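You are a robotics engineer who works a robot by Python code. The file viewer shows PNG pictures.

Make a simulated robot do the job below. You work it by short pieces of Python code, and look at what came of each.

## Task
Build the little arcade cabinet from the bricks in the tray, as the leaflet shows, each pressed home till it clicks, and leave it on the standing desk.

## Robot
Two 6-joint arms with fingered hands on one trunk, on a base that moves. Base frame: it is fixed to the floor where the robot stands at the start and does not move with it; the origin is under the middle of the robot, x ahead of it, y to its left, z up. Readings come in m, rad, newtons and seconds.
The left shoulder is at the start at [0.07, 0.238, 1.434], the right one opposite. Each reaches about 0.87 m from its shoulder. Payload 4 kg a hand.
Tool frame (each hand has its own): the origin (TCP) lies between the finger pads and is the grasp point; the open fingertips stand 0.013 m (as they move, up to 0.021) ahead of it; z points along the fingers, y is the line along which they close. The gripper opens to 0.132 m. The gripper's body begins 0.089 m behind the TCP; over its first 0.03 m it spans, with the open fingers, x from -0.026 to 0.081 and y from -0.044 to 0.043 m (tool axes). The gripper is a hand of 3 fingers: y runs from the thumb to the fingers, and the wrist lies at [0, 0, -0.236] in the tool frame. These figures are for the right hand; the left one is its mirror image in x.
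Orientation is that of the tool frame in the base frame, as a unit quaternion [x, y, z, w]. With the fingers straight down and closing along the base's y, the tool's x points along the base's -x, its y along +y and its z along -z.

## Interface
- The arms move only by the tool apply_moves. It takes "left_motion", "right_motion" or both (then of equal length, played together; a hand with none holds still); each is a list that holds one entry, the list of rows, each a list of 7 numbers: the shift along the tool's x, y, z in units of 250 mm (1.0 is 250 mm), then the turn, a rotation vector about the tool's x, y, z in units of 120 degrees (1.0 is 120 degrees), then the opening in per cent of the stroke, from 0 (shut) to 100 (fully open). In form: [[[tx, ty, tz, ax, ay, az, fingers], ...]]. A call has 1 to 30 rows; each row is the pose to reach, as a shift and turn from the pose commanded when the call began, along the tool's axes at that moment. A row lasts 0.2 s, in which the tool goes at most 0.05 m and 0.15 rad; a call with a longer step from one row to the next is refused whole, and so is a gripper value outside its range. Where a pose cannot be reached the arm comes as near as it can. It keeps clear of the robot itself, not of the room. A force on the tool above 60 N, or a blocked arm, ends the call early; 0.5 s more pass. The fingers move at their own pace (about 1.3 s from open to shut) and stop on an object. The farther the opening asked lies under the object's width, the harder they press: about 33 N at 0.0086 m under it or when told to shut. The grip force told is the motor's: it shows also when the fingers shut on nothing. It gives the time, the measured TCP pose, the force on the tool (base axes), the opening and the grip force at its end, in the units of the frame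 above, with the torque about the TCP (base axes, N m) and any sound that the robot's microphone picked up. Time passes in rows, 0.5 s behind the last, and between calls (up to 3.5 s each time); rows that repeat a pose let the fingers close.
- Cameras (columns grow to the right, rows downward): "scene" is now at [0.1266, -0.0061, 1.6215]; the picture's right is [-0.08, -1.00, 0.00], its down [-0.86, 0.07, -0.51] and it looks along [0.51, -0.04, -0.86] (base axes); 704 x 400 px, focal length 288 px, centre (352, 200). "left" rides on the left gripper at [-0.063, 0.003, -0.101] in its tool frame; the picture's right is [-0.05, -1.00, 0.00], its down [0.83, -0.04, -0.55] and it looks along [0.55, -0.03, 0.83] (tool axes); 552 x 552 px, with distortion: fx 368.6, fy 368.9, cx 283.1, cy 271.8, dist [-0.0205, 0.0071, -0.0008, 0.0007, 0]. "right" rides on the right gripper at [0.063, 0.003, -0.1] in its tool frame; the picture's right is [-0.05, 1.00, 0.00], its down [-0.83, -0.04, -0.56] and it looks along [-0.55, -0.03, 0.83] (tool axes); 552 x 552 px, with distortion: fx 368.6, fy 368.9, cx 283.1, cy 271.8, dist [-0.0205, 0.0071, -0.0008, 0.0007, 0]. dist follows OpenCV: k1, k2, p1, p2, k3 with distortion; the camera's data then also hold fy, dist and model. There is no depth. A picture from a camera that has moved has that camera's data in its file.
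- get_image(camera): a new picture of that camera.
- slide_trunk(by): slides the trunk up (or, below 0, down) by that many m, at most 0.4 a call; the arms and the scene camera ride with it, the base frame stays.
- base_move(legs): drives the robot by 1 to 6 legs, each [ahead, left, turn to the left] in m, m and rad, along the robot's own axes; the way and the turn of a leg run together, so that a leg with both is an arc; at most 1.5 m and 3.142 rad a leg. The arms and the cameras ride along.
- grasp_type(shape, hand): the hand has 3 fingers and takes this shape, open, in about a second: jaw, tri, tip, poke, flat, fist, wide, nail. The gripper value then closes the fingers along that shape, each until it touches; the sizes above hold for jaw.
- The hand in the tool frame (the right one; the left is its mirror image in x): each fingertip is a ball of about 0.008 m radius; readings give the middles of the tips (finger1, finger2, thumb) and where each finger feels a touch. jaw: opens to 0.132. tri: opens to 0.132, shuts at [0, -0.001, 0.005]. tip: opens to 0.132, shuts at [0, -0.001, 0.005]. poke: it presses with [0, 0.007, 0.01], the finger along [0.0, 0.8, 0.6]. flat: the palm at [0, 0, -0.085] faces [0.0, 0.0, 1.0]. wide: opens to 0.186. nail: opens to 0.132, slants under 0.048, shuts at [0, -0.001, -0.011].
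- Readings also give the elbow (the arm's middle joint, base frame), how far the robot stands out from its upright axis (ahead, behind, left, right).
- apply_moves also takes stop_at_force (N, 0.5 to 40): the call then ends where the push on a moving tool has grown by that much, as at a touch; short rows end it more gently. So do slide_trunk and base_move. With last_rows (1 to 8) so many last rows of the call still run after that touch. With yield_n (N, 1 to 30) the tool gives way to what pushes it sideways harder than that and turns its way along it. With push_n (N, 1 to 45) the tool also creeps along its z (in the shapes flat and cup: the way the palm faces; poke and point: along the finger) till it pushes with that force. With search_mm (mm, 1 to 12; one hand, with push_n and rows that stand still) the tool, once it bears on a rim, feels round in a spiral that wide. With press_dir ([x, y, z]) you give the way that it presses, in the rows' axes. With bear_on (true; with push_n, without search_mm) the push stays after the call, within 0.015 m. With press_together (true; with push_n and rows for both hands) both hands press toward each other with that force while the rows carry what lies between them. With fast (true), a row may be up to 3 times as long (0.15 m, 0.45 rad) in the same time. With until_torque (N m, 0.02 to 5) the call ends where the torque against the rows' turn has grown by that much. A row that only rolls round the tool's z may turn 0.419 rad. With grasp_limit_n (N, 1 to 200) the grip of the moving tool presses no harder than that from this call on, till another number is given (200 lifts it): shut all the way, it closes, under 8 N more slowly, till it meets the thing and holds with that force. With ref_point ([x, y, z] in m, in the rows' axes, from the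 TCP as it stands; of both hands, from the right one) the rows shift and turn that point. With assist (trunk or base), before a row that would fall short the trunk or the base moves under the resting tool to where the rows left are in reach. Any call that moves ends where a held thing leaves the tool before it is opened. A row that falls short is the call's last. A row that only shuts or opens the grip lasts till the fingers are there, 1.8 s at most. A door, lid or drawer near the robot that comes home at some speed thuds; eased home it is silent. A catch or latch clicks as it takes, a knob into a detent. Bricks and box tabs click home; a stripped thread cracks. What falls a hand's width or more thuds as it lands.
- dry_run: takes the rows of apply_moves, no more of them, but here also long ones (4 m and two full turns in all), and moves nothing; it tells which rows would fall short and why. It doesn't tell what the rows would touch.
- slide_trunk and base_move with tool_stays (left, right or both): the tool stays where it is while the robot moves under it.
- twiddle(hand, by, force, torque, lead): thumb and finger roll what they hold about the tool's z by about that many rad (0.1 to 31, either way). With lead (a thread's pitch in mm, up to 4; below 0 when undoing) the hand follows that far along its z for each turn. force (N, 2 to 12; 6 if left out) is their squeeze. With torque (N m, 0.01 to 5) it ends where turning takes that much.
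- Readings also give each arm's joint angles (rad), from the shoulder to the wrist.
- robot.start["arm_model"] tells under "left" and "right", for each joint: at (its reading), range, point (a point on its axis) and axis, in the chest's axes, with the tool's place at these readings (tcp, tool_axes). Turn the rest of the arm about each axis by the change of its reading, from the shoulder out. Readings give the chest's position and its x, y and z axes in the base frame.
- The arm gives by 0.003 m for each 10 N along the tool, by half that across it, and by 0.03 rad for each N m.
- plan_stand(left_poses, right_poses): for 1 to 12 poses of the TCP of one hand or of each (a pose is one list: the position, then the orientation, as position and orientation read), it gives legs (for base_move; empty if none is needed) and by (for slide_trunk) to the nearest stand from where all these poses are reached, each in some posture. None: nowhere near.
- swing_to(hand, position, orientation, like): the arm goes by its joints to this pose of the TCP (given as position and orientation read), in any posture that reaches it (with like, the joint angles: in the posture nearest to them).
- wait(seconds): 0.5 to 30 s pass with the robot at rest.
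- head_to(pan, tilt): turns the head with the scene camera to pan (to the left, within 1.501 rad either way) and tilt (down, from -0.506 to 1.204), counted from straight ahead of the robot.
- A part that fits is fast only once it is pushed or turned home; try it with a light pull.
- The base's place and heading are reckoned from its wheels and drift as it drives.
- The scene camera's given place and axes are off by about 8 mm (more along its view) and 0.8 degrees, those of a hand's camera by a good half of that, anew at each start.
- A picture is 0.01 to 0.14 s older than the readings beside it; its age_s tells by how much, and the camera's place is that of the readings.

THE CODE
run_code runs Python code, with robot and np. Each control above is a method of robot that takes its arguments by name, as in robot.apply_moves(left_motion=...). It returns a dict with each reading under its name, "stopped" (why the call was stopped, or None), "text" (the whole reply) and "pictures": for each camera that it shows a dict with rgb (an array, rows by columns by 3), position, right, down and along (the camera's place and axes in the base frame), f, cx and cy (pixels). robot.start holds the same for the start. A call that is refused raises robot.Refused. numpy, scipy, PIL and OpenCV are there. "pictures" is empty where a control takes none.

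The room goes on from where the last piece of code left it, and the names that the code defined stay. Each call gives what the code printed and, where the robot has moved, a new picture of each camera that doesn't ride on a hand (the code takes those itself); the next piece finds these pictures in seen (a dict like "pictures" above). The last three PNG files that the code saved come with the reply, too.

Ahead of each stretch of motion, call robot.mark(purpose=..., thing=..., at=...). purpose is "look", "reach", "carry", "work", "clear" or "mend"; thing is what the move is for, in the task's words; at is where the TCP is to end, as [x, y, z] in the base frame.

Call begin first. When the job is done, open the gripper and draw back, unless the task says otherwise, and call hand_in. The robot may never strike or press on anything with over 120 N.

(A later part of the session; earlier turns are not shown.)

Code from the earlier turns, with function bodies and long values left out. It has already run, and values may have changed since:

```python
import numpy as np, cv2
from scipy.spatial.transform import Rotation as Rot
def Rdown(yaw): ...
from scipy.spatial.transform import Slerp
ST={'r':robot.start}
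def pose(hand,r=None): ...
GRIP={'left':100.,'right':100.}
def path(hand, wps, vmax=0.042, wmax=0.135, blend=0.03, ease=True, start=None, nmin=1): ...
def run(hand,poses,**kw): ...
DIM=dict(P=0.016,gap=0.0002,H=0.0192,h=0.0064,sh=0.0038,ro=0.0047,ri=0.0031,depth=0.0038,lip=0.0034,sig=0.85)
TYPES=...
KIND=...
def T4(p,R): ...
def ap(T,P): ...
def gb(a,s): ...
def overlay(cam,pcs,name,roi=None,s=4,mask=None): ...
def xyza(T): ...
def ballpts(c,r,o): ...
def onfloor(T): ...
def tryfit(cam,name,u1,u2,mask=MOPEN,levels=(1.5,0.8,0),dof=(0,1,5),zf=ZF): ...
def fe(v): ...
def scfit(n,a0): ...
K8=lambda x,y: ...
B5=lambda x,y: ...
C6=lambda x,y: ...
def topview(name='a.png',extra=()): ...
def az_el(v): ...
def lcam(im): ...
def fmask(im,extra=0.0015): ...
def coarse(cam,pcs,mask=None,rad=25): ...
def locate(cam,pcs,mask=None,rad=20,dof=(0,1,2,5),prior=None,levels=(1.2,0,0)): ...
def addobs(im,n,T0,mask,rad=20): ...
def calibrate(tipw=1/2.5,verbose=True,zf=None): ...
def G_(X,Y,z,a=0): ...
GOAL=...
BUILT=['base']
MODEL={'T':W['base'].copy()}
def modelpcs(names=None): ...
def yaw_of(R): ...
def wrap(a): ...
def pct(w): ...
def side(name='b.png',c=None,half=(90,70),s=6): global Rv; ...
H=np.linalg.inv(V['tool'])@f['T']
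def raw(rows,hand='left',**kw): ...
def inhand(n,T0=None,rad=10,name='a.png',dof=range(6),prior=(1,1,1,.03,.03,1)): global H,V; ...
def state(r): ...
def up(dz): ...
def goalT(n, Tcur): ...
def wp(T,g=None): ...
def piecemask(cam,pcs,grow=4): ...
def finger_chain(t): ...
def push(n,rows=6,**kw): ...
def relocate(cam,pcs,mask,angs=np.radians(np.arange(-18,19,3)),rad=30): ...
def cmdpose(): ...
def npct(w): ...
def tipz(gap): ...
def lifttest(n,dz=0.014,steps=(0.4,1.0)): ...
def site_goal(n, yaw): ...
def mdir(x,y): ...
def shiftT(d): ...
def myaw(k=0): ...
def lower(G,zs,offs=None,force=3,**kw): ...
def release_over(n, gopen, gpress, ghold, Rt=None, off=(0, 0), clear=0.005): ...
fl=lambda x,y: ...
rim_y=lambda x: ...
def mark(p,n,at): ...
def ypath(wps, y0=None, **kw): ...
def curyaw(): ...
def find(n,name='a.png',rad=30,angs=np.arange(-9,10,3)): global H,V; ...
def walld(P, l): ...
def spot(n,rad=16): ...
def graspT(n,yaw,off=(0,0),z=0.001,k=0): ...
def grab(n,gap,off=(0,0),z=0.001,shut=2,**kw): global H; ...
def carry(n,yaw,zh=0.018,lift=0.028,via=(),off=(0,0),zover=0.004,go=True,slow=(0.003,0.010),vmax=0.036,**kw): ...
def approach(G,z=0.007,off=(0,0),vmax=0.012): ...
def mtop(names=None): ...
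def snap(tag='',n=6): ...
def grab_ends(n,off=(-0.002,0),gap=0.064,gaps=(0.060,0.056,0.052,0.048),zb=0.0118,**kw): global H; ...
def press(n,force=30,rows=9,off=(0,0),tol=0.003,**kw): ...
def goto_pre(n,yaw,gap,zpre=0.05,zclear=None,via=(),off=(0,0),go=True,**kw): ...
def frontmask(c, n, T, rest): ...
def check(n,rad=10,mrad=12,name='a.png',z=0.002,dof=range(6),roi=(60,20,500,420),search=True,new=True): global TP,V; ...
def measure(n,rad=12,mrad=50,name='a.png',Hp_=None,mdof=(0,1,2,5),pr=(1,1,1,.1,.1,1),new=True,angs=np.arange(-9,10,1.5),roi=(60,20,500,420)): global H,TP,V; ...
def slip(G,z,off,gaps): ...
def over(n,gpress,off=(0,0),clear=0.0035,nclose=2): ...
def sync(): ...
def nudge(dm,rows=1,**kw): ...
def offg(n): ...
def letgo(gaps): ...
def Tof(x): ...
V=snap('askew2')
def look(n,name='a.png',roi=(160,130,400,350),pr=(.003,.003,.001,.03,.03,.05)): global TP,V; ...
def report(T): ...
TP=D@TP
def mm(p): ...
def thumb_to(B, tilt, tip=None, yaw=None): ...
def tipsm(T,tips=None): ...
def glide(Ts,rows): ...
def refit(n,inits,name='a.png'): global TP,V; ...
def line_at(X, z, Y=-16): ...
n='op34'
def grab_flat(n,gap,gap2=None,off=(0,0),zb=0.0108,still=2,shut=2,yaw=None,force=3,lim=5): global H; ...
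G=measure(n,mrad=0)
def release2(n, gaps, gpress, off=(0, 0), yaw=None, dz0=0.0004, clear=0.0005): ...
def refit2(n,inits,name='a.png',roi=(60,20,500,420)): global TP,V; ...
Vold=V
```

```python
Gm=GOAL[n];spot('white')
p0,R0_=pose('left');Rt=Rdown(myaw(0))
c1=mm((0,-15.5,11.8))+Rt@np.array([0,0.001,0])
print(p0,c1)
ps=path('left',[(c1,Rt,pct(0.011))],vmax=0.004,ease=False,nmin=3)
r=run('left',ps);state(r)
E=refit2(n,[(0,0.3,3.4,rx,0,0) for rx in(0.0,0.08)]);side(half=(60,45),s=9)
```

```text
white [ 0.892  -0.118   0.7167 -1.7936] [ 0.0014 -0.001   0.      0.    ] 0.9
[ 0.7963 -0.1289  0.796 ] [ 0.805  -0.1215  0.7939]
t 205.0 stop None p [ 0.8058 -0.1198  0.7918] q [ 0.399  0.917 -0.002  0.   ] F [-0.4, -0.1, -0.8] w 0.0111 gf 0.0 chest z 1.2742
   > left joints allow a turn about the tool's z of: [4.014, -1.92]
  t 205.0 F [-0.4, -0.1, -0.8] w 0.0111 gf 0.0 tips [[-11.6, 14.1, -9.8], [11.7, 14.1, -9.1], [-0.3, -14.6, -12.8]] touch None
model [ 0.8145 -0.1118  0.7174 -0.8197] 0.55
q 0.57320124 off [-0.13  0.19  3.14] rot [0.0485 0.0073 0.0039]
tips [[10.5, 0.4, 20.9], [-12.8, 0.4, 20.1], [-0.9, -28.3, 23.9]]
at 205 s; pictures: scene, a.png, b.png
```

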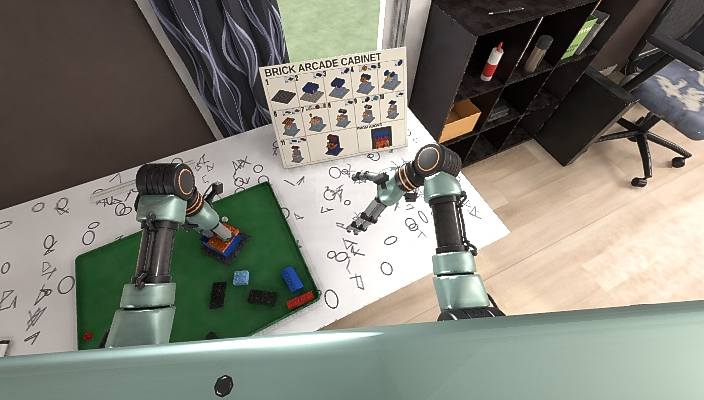

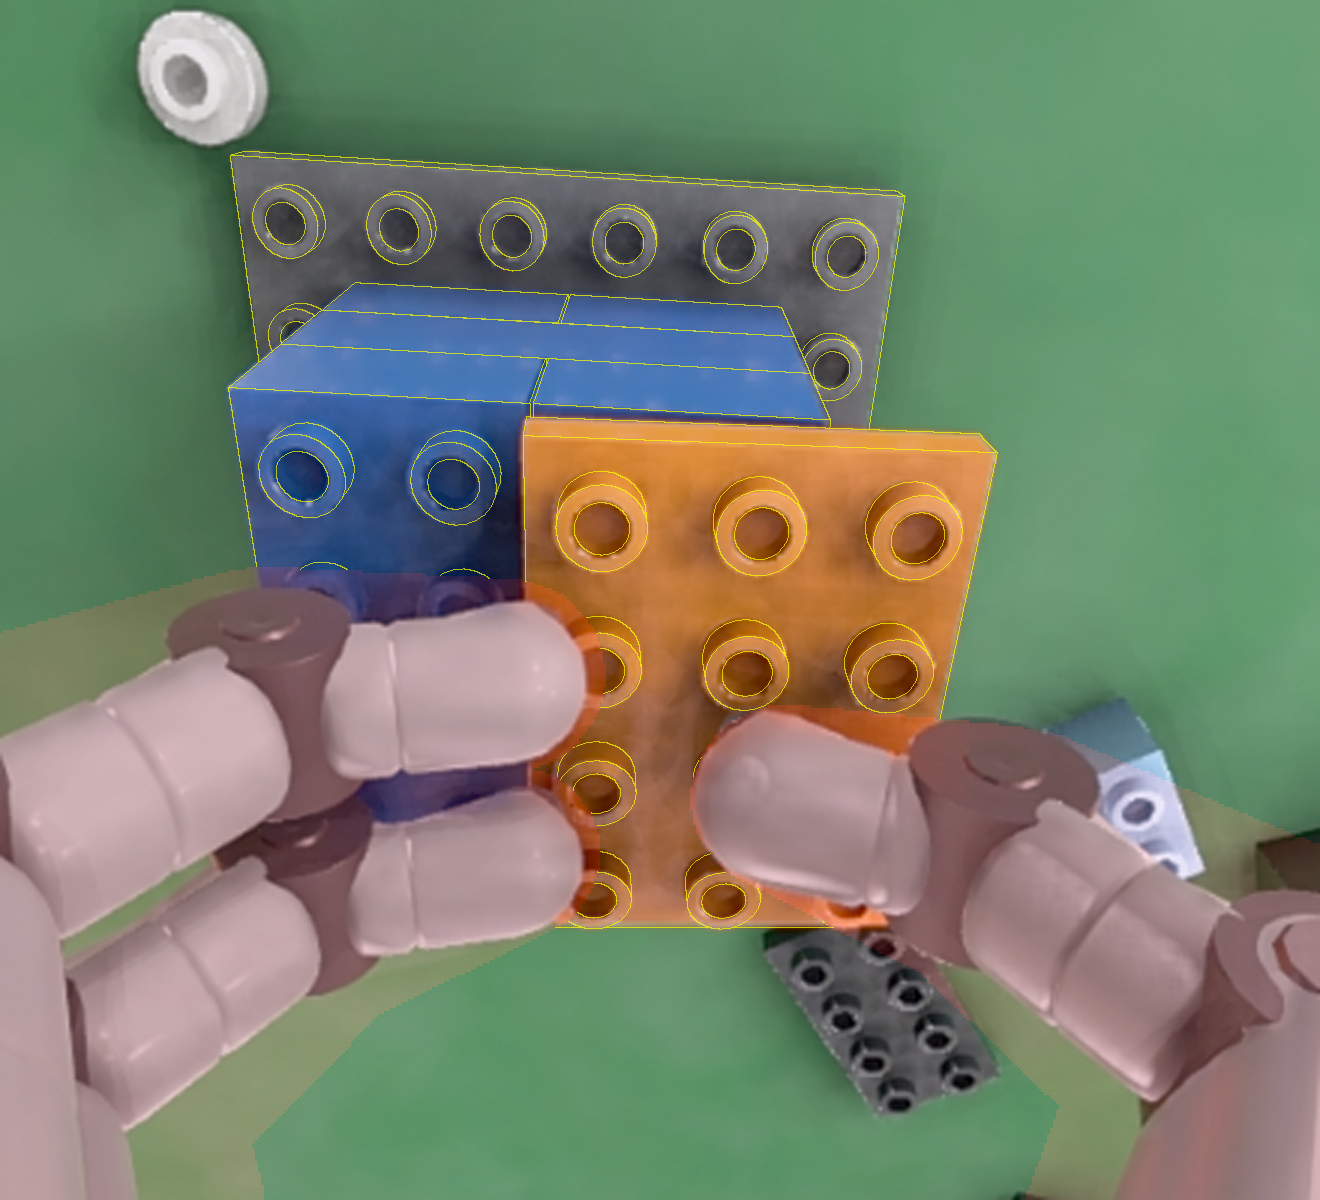

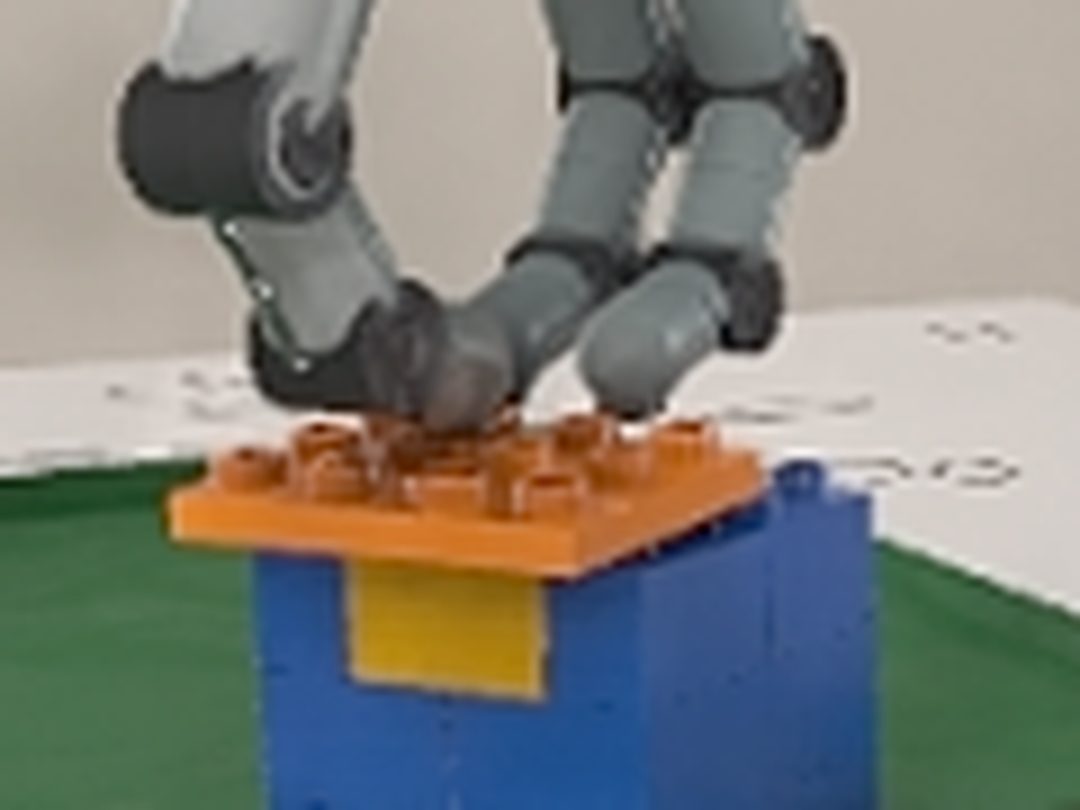

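```python
def push(n,rows=6,shift=None,g=None,**kw):
    R=pose('left')[1];d=[float(x) for x in R.T@np.array([0,0,-1.])];s=np.zeros(3) if shift is None else R.T@np.asarray(shift)
    r=raw([(*s,0,0,0,GRIP['left'] if g is None else g)]*rows,push_n=n,press_dir=d,**kw);state(r);return r
r=push(32,rows=10,shift=mdir(0.0005,-0.0017));ok='click' in r['text'];print(ok)
e=check(n,z=0.0 if ok else 0.002);side(half=(60,45),s=9)
```

```text
t 207.2 stop None p [ 0.8067 -0.1209  0.7821] q [0.4   0.916 0.    0.005] F [-0.6, 4.6, 32.6] w 0.0135 gf 4.6 chest z 1.2742
   > left_mean force: [-0.71, 3.78, 24.71]
   > left_touch: [[-0.0074, 0.0094, -0.0071], [0.0103, 0.0094, -0.0074], [0.0012, -0.0124, -0.0074]]
   > right_mean force: [0.02, -0.03, -0.02]
   > left joints allow a turn about the tool's z of: [4.014, -1.92]
   > heard: click
   tips [[-0.0118, 0.0103, -0.0142], [0.0119, 0.0123, -0.0144], [0.0002, -0.011, -0.0158]]
  t 207.2 F [-0.6, 4.6, 32.6] w 0.0135 gf 4.6 tips [[-11.8, 10.3, -14.2], [11.9, 12.3, -14.4], [0.2, -11.0, -15.8]] touch [[-0.0074, 0.0094, -0.0071], [0.0103, 0.0094, -0.0074], [0.0012, -0.0124, -0.0074]]
True
model [ 0.8145 -0.1104  0.7168 -0.822 ] q 0.55 | off goal (model axes) mm [-0.18  0.25 -0.47] rot [0.0035 0.0109 0.0006] q 0.49 []
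at 207 s; pictures: scene, a.png, b.png
```

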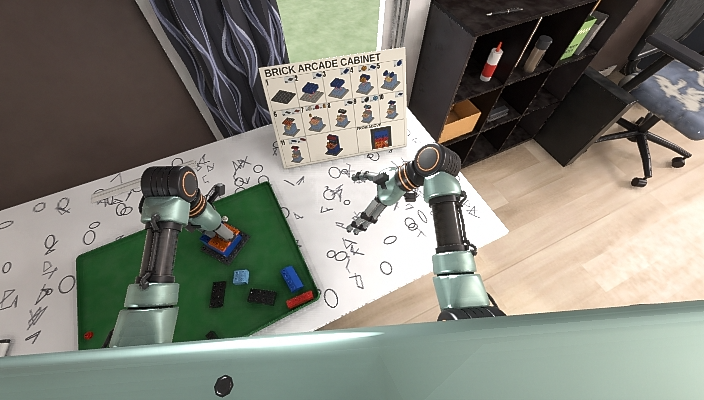

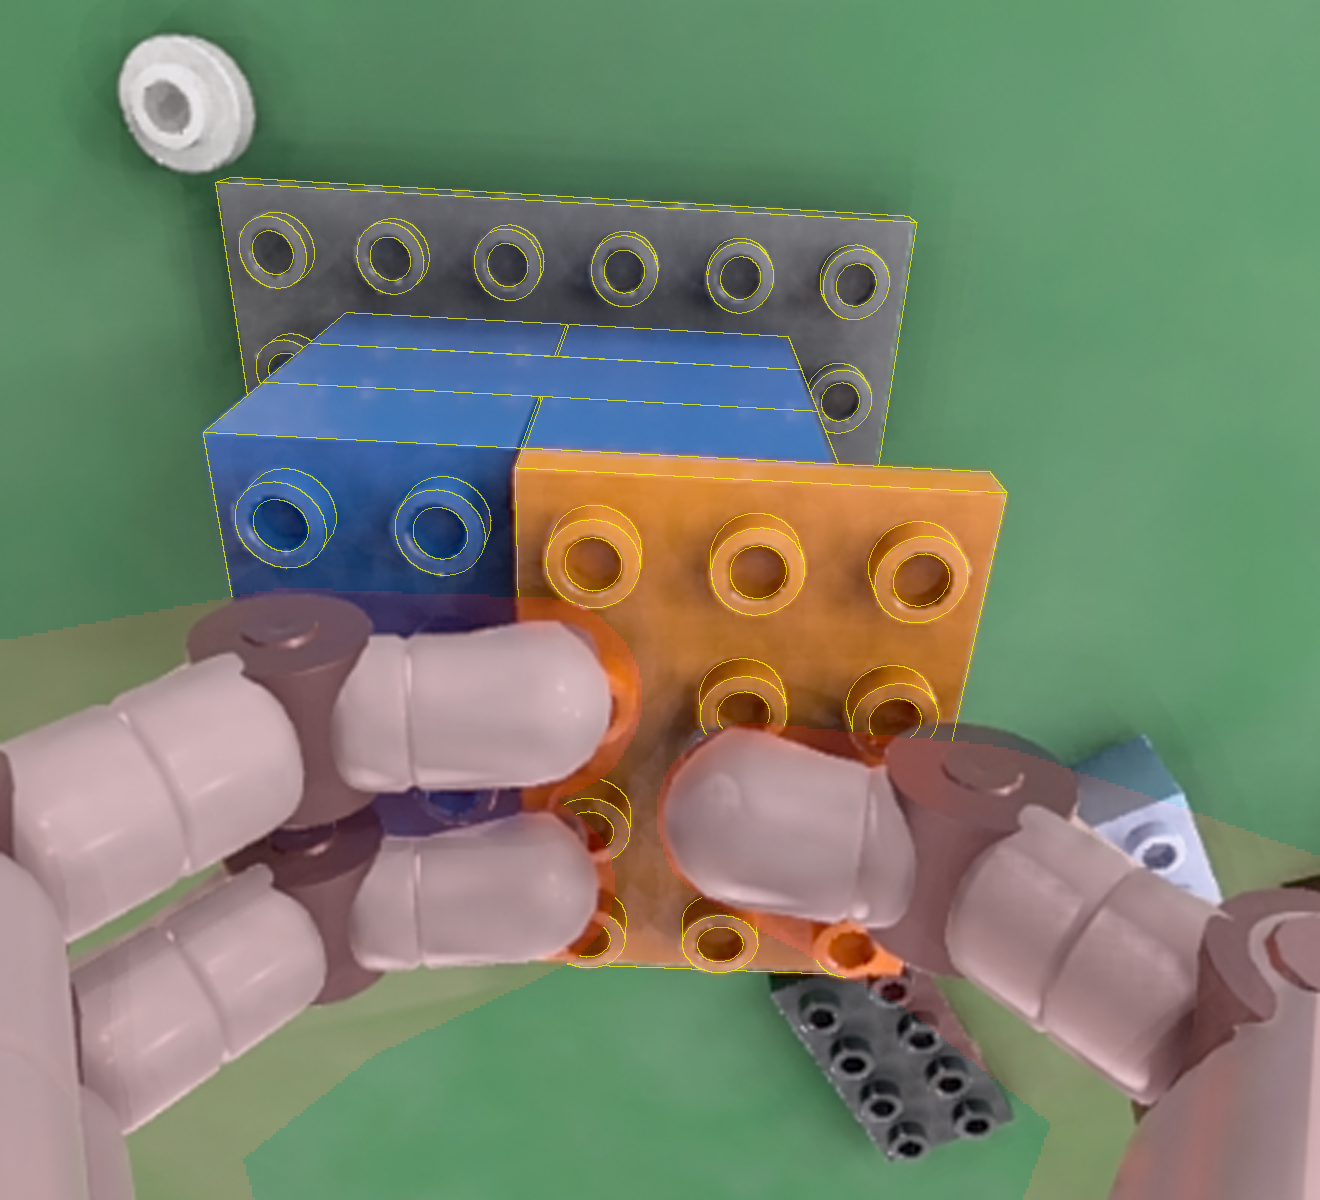

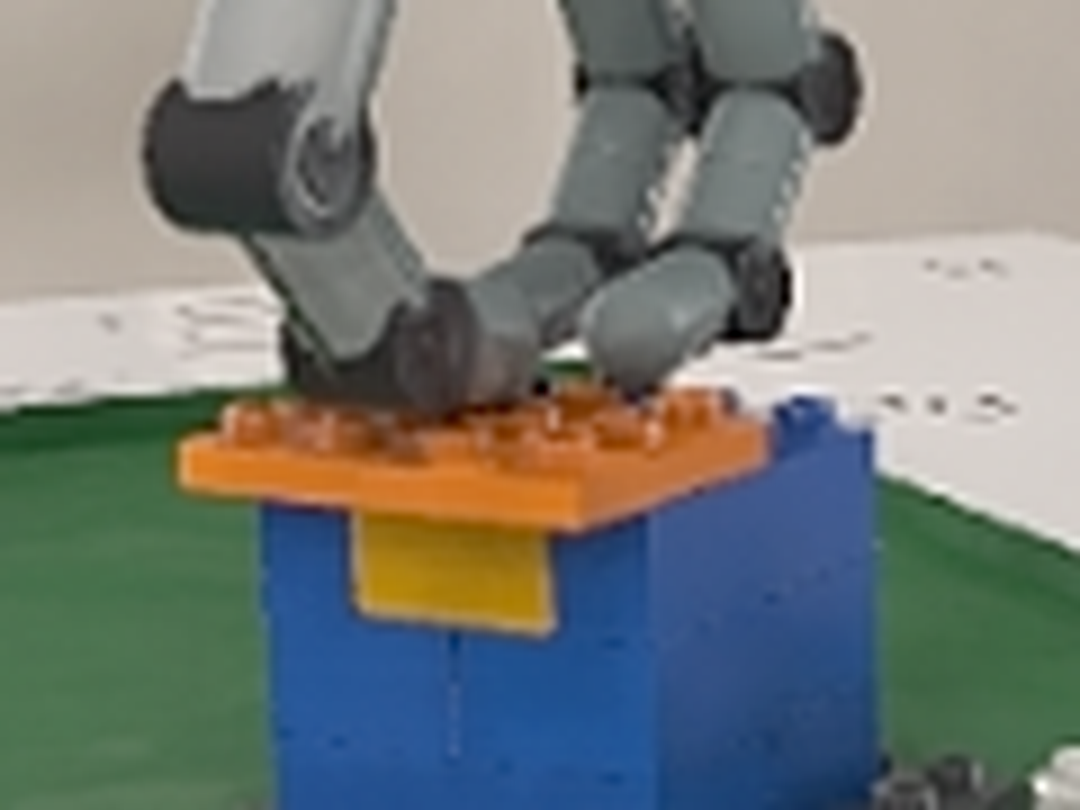

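```python
BUILT.append('op34');n='kp24'
r=goto_pre(n,-0.256,0.040,zpre=0.045)
if r['stopped'] is None: find(n);spot('lb22');spot('k24');spot('k12a')
```

```text
commanded - measured [-0.0003 -0.0017 -0.0149]
t 209.4 stop None p [ 0.6826 -0.0715  0.7624] q [ 0.127  0.992  0.    -0.008] F [0.3, 0.0, 0.8] w 0.0381 gf 0.1 chest z 1.273
   > left joints allow a turn about the tool's z of: [4.712, -1.047]
  t 209.4 F [0.3, 0.0, 0.8] w 0.0381 gf 0.1 tips [[-12.6, 27.7, -10.5], [11.6, 28.3, -11.0], [-0.2, -29.5, -11.6]] touch None
kp24 [ 0.6817 -0.0746  0.7176  2.8834] was [ 0.6821 -0.0727  0.7167  2.8853] q 0.72 sig [0.     0.     0.0001 0.0005]
lb22 [ 0.7024 -0.1383  0.7167 -1.831 ] [ 0.0013 -0.0015  0.      0.0027] 0.77
k24 [ 0.6341 -0.1807  0.7167 -2.0361] [ 0.0028 -0.0027  0.      0.0028] 0.68
k12a [ 0.5792 -0.0553  0.7167 -2.6953] [ 0.0007 -0.0035  0.      0.0108] 0.42
at 209 s; pictures: scene, a.png
```

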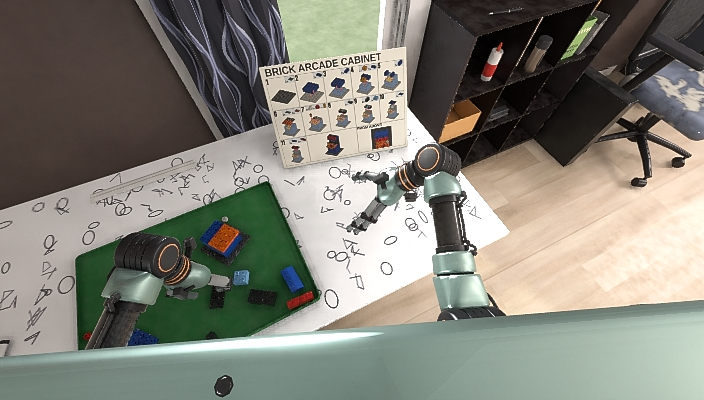

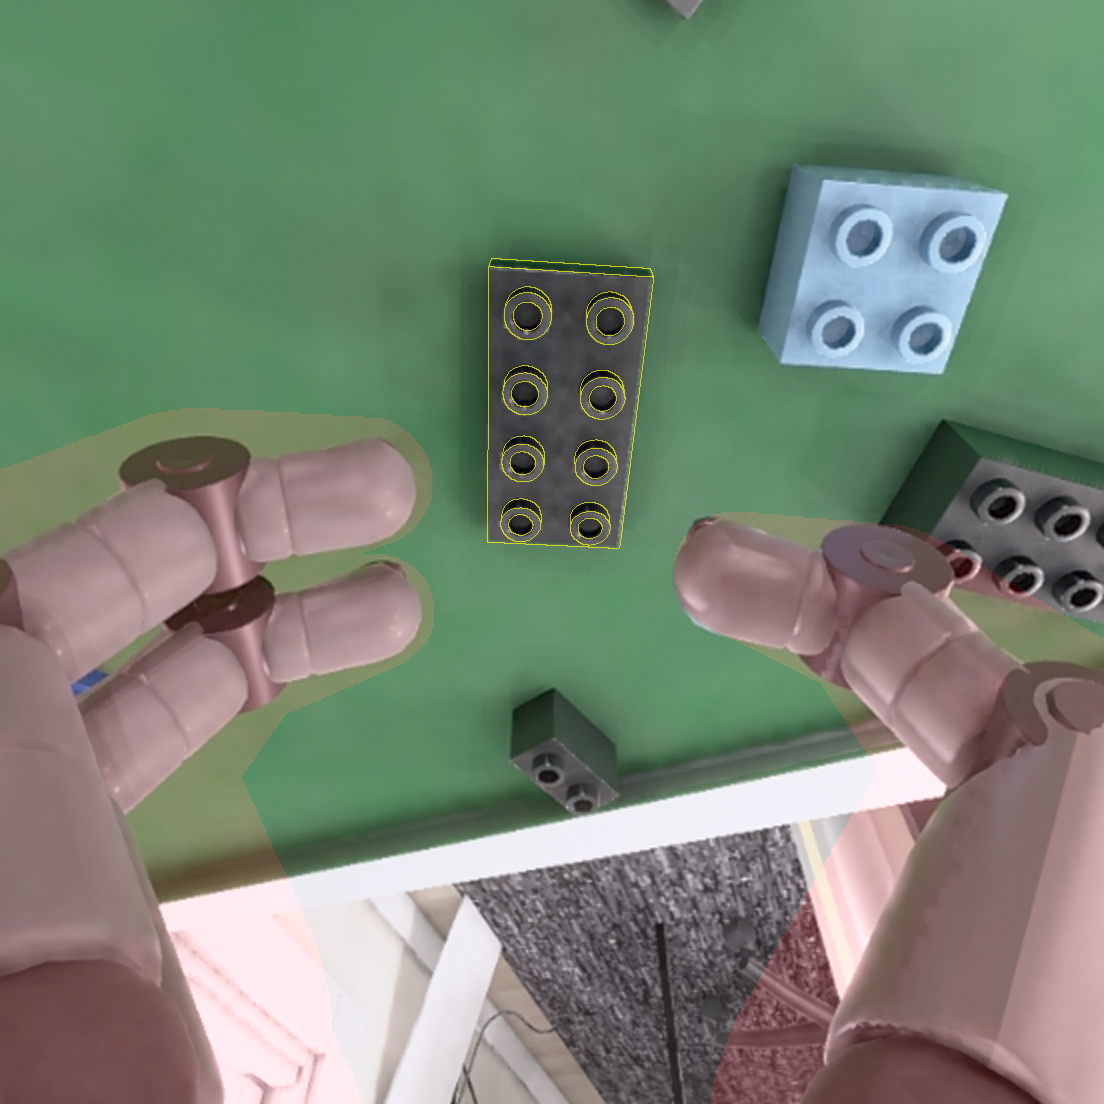

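```python
r=grab_flat(n,0.040,off=(0,0.0002),zb=0.0102,still=2,shut=3)
T=inhand(n,rad=14,prior=(1,1,1,.1,.1,1),name=None)
if 0.02<r['left_gripper_width']<0.033 and r.get('left_touch'):
    r=carry(n,myaw(0),zh=0.016,slow=(0.003,0.009,0.017),lift=0.055,zover=0.004,off=(0,0.0015))
    if r['stopped'] is None: G=measure(n,rad=16,mrad=50)
side()
```

```text
t 210.7 stop None p [ 0.6826 -0.0729  0.7163] q [ 0.127  0.992  0.001 -0.001] F [-0.6, 0.1, 0.2] w 0.0381 gf 0.0 chest z 1.273
   > left joints allow a turn about the tool's z of: [4.712, -1.222]
  t 210.7 F [-0.6, 0.1, 0.2] w 0.0381 gf 0.0 tips [[-12.6, 27.7, -10.5], [11.6, 28.3, -11.0], [-0.2, -29.5, -11.6]] touch None
t 212.9 stop None p [ 0.6827 -0.0735  0.7154] q [0.127 0.992 0.001 0.   ] F [0.7, 0.5, 2.6] w 0.0256 gf 5.4 chest z 1.273
   > left_mean force: [0.27, 0.07, 1.37]
   > left_touch: [[-0.0103, 0.0155, -0.0063], [0.0117, 0.0157, -0.006], [-0.0007, -0.017, -0.006]]
   > right_mean force: [-0.1, -0.01, 0.16]
   > left joints allow a turn about the tool's z of: [4.712, -1.222]
   tips [[-0.0117, 0.0202, -0.0113], [0.0118, 0.0204, -0.0113], [0.0004, -0.0233, -0.0125]]
  t 212.9 F [0.7, 0.5, 2.6] w 0.0256 gf 5.4 tips [[-11.7, 20.2, -11.3], [11.8, 20.4, -11.3], [0.4, -23.3, -12.5]] touch [[-0.0103, 0.0155, -0.0063], [0.0117, 0.0157, -0.006], [-0.0007, -0.017, -0.006]]
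in tool [-0.0002 -0.0004 -0.0009] tilt [-0.0068 -0.0013] yaw 3.1359 world [ 0.681  -0.0759  0.716   2.8797] q 0.66
t 215.6 stop None p [ 0.827  -0.0959  0.7936] q [ 0.396  0.918 -0.001  0.002] F [-0.3, 0.3, -0.4] w 0.0243 gf 5.2 chest z 1.2741
   > left_touch: [[-0.0144, 0.0147, -0.004], [0.0096, 0.0151, -0.0044], [0.0, -0.0168, -0.004]]
   > left joints allow a turn about the tool's z of: [4.014, -1.92]
  t 215.6 F [-0.3, 0.3, -0.4] w 0.0243 gf 5.2 tips [[-12.8, 19.3, -11.0], [12.0, 18.2, -11.5], [-0.4, -22.0, -12.2]] touch [[-0.0144, 0.0147, -0.004], [0.0096, 0.0151, -0.0044], [0.0, -0.0168, -0.004]]
held: in tool [-0.0007  0.0002 -0.0001] tilt [0.0024 0.026 ] q 0.5 []
model [ 0.8139 -0.1105  0.7169 -0.8193] moved [-0.0006 -0.0001  0.      0.0027] q 0.56
piece vs goal (model axes) mm [-1.9   2.74 13.63] rot [-0.0264 -0.0094 -0.0007]
at 216 s; pictures: scene, a.png, b.png
```

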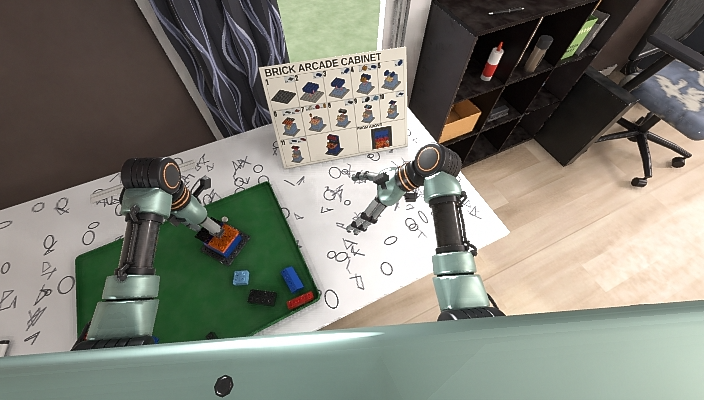

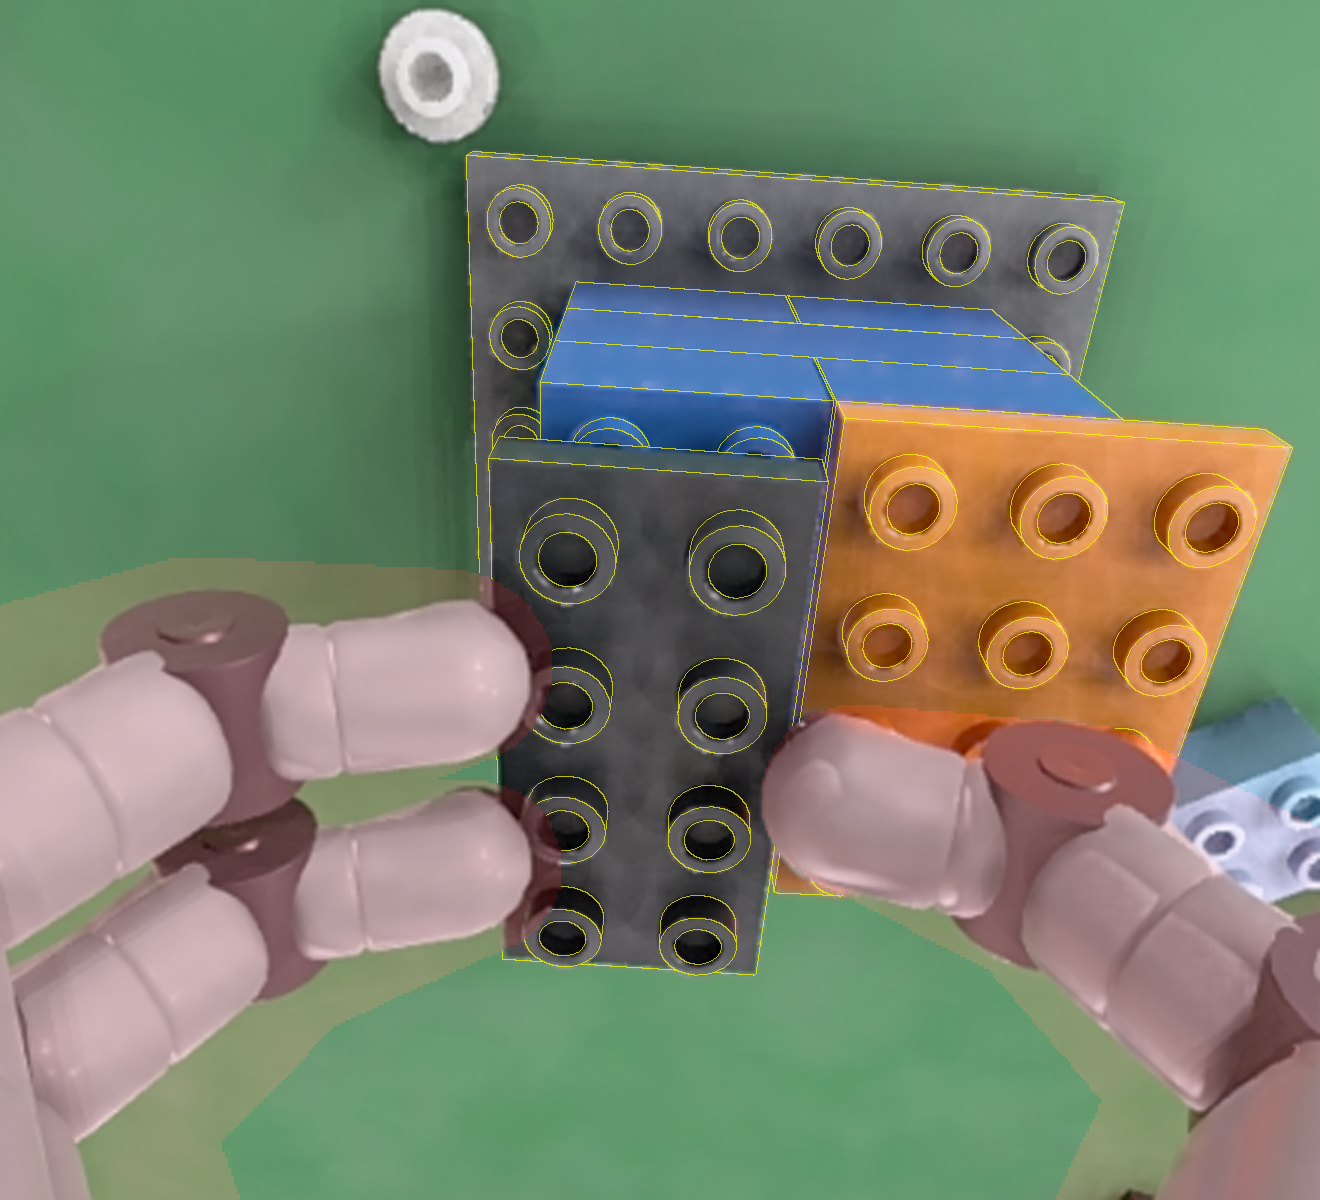

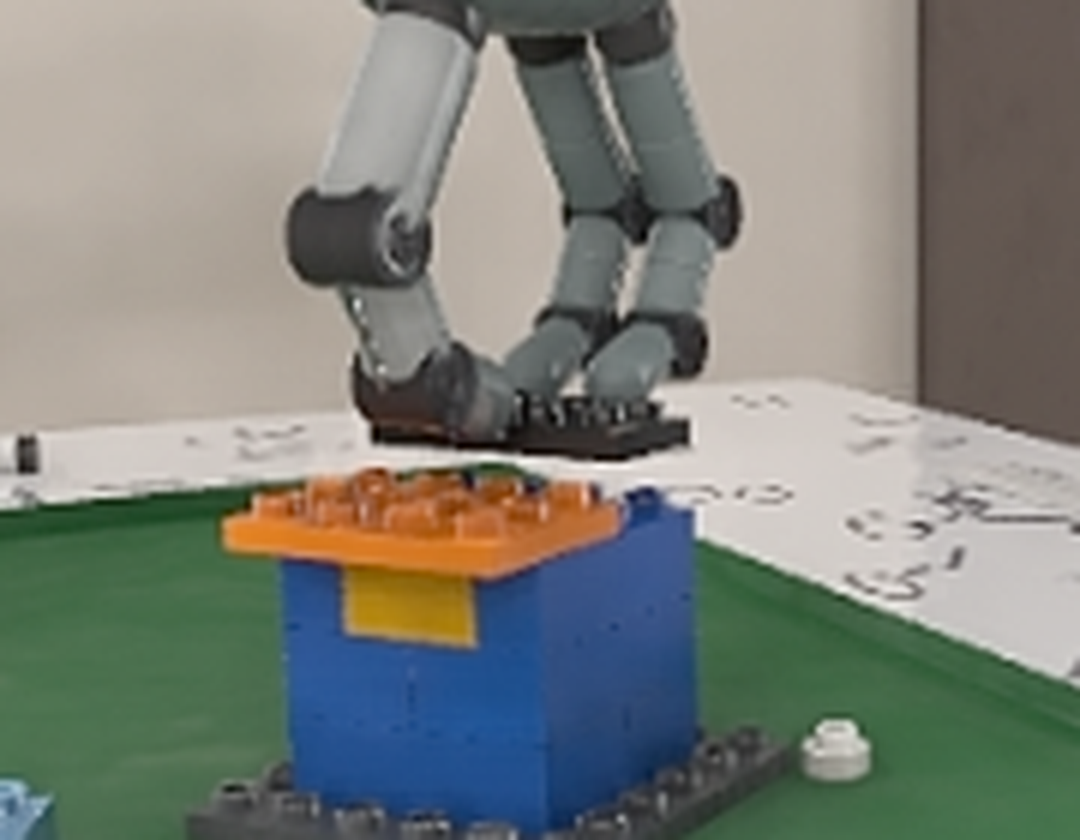

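```python
r=lower(G,[0.011,0.0085,0.0066],offs=[(-0.0004,0.0013),(-0.0004,0.0011),(-0.0004,0.001)],force=2)
G=measure(n,mrad=12,angs=[-1.5,0,1.5]);side(half=(60,45),s=9)
```

```text
t 216.7 stop None p [ 0.8283 -0.0976  0.7868] q [0.395 0.918 0.012 0.001] F [-0.6, -0.9, 0.7] w 0.0243 gf 4.9 chest z 1.2741
   > left_touch: [[-0.014, 0.015, -0.004], [0.0093, 0.0149, -0.0037], [-0.0006, -0.0164, -0.0037]]
   > left joints allow a turn about the tool's z of: [4.014, -1.92]
  t 216.7 F [-0.6, -0.9, 0.7] w 0.0243 gf 4.9 tips [[-12.8, 19.3, -11.0], [12.0, 18.2, -11.5], [-0.4, -22.0, -12.2]] touch [[-0.014, 0.015, -0.004], [0.0093, 0.0149, -0.0037], [-0.0006, -0.0164, -0.0037]]
held: in tool [-0.0018  0.0004  0.0002] tilt [-0.0376  0.0256] q 0.11 []
model [ 0.816  -0.1108  0.7167 -0.8212] moved [ 0.0021 -0.0003 -0.0001 -0.0019] q 0.55
piece vs goal (model axes) mm [0.89 1.63 6.68] rot [-0.0031  0.0424 -0.0034]
at 217 s; pictures: scene, a.png, b.png
```

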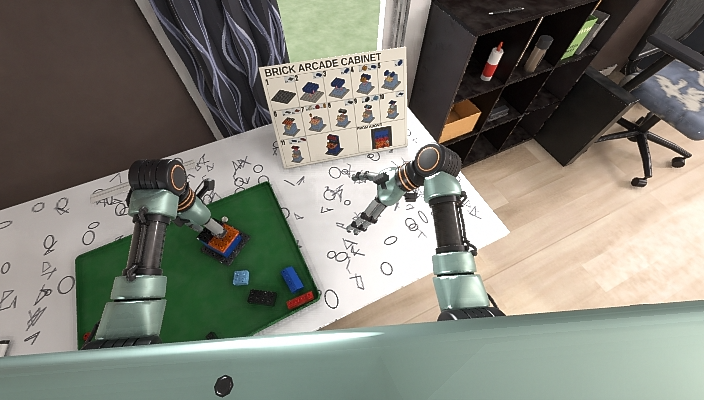

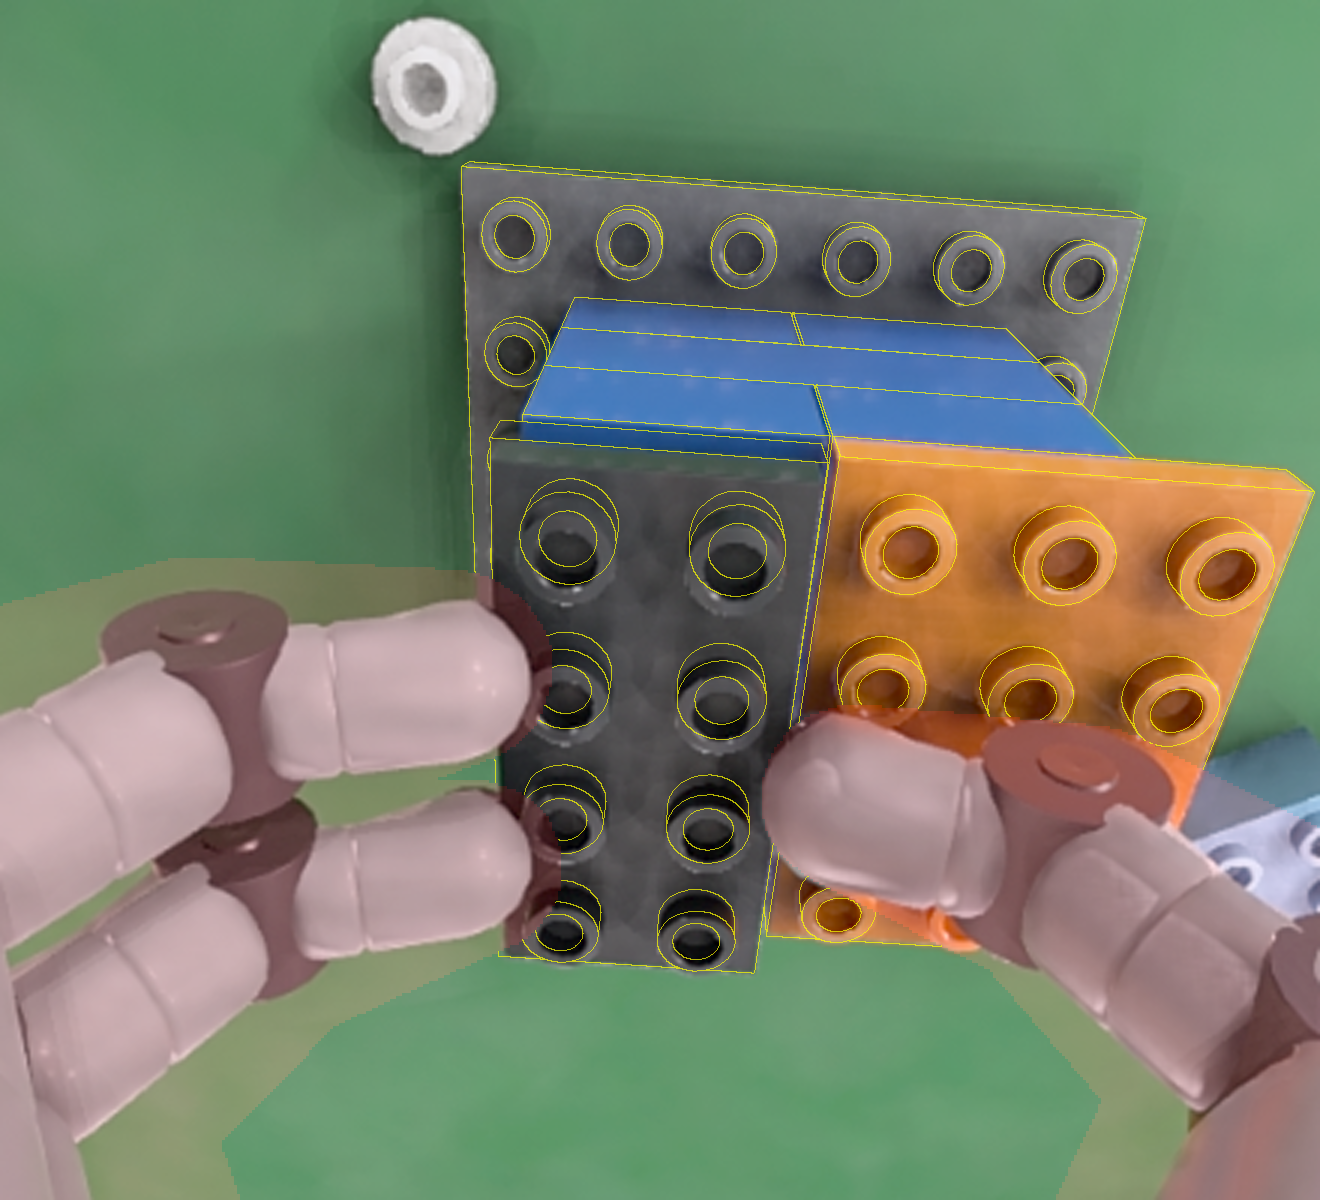

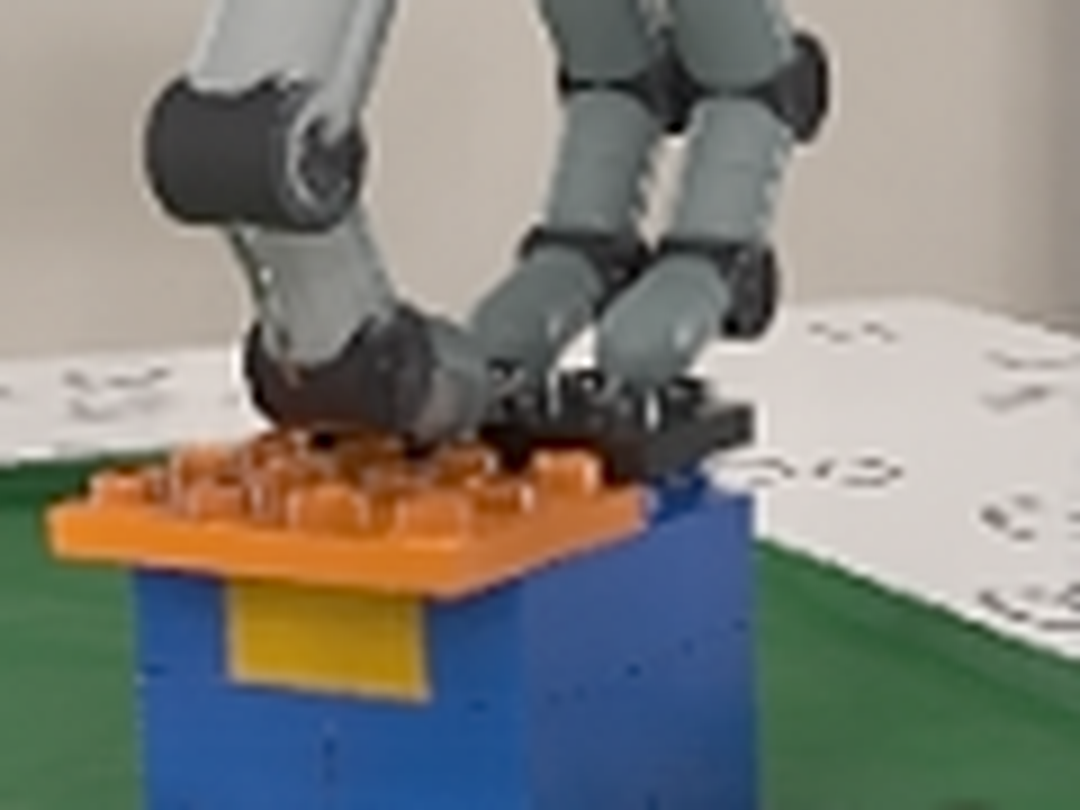

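```python
def measure(n,rad=12,mrad=50,name='a.png',Hp_=None,mdof=(0,1,2,5),pr=(1,1,1,.1,.1,1),new=True,angs=np.arange(-9,10,1.5),roi=(60,20,500,420)):
    global V,H,TP
    if new: V=snap(n+' hover')
    c=lcam(V);mk=fmask(V);k=KIND[n]
    dof=range(6) if k not in('rb','rp') else (0,1,2,3,4)
    T0=V['tool']@(H if Hp_ is None else Hp_);fm,fr=frontmask(c,n,T0,BUILT)
    f=max((locate(c,[(k,T0)],mk&fm,rd,dof=dof,prior=pr,levels=lv) for rd,lv in ((0,(1,0,0)),(rad,(2,1,0,0)))),key=lambda f:f['q'])
    TP=f['T'];H=np.linalg.inv(V['tool'])@TP
    print('held: in tool',H[:3,3],'tilt',H[:2,2],'q',round(float(f['q']),2),fr)
    m2=mk&(piecemask(c,[(k,TP)])|~fm);M0=MODEL['T'].copy()
    if mrad: MODEL['T']=relocate(c,modelpcs(),m2,np.radians(angs),mrad)@MODEL['T']
    g=locate(c,modelpcs(),m2,0,dof=mdof,prior=[.003,.003,.0015,1,1,.03],levels=(2,1.2,0,0));MODEL['T']=g['D']@MODEL['T']
    print('model',xyza(MODEL['T']),'moved',xyza(MODEL['T'])-xyza(M0),'q',round(float(g['q']),2))
    G=goalT(n,TP);E=np.linalg.inv(MODEL['T'])@TP;Gm_=np.linalg.inv(MODEL['T'])@G
    print('piece vs goal (model axes) mm',np.round((E[:3,3]-Gm_[:3,3])*1000,2),'rot',Rot.from_matrix(E[:3,:3]@Gm_[:3,:3].T).as_rotvec())
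    if name: overlay(c,modelpcs()+[(k,TP)],name,roi=roi,s=3,mask=mk)
    return G
H0=H.copy();H0[:3,3]=[-0.0007,0.0002,-0.0001];H0[:3,:3]=Rot.from_rotvec([0,-0.04,0]).as_matrix()@H0[:3,:3];print(H0[:3,2])
G=measure(n,mrad=0,new=False,Hp_=H0)
```

```text
[ 0.0023  0.0256 -0.9997]
held: in tool [-0.0004  0.0002  0.0003] tilt [-0.0025  0.0253] q 0.53 []
model [ 0.8159 -0.1107  0.7167 -0.8197] moved [-0.0001  0.     -0.      0.0015] q 0.56
piece vs goal (model axes) mm [-0.41  1.44  6.55] rot [-0.0025  0.0072  0.0008]
at 217 s; pictures: a.png
```

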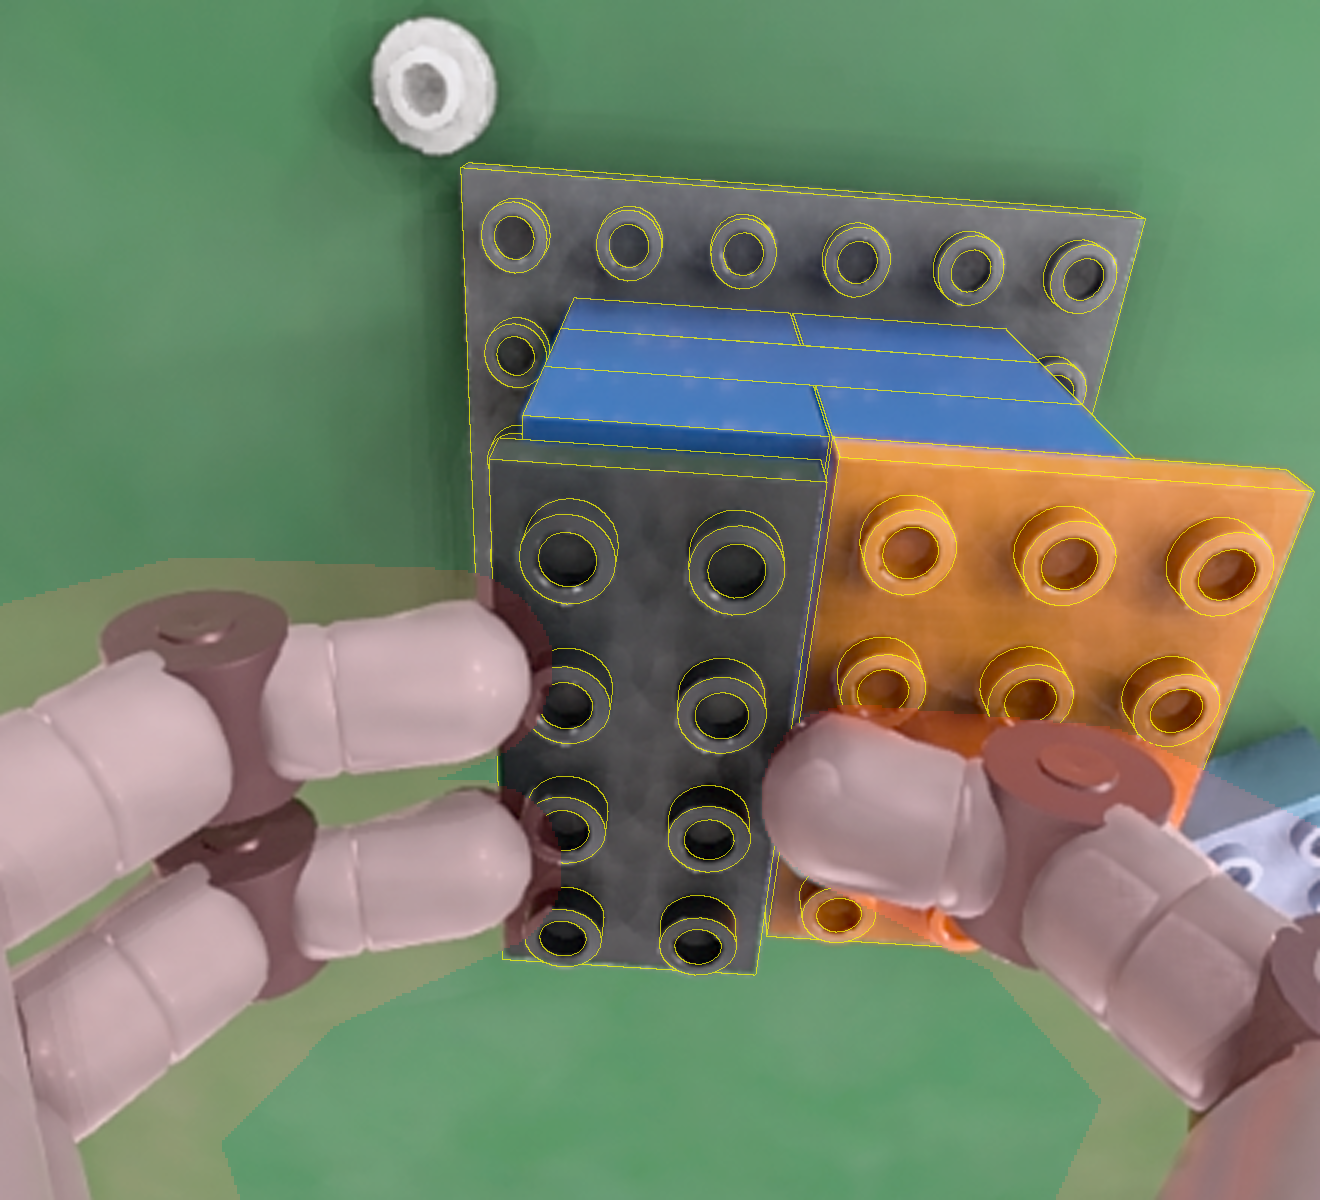

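```python
nudge((0,-0.0008,-0.0005),rows=2,grasp_limit_n=1.5)
G=measure(n,mrad=0,name=None);o=offg(n)
if -1.0<o[0]<0.5 and -0.05<o[1]<0.95:
    letgo((0.0285,0.032,0.0355))
    TP=up(0.003)@G
    e=check(n,z=0.003,rad=0)
side(half=(60,45),s=9)
```

```text
t 217.5 stop None p [ 0.8274 -0.0986  0.7865] q [0.395 0.918 0.012 0.001] F [0.0, -0.4, 0.6] w 0.0233 gf 1.9 chest z 1.2741
   > left_touch: [[-0.0127, 0.0145, -0.0022], [0.0083, 0.0157, -0.0026], [-0.001, -0.0191, -0.0039]]
   > left joints allow a turn about the tool's z of: [4.014, -1.92]
  t 217.5 F [0.0, -0.4, 0.6] w 0.0233 gf 1.9 tips [[-12.8, 19.3, -11.0], [12.0, 18.2, -11.5], [-0.7, -21.8, -13.2]] touch [[-0.0127, 0.0145, -0.0022], [0.0083, 0.0157, -0.0026], [-0.001, -0.0191, -0.0039]]
held: in tool [-0.0004  0.0002  0.0004] tilt [-0.0024  0.0501] q 0.53 []
model [ 0.8142 -0.1111  0.7176 -0.8187] moved [-0.0017 -0.0004  0.0009  0.001 ] q 0.54
piece vs goal (model axes) mm [-0.72  1.21  5.44] rot [-0.0287  0.007  -0.0003]
at 218 s; pictures: scene, b.png
```

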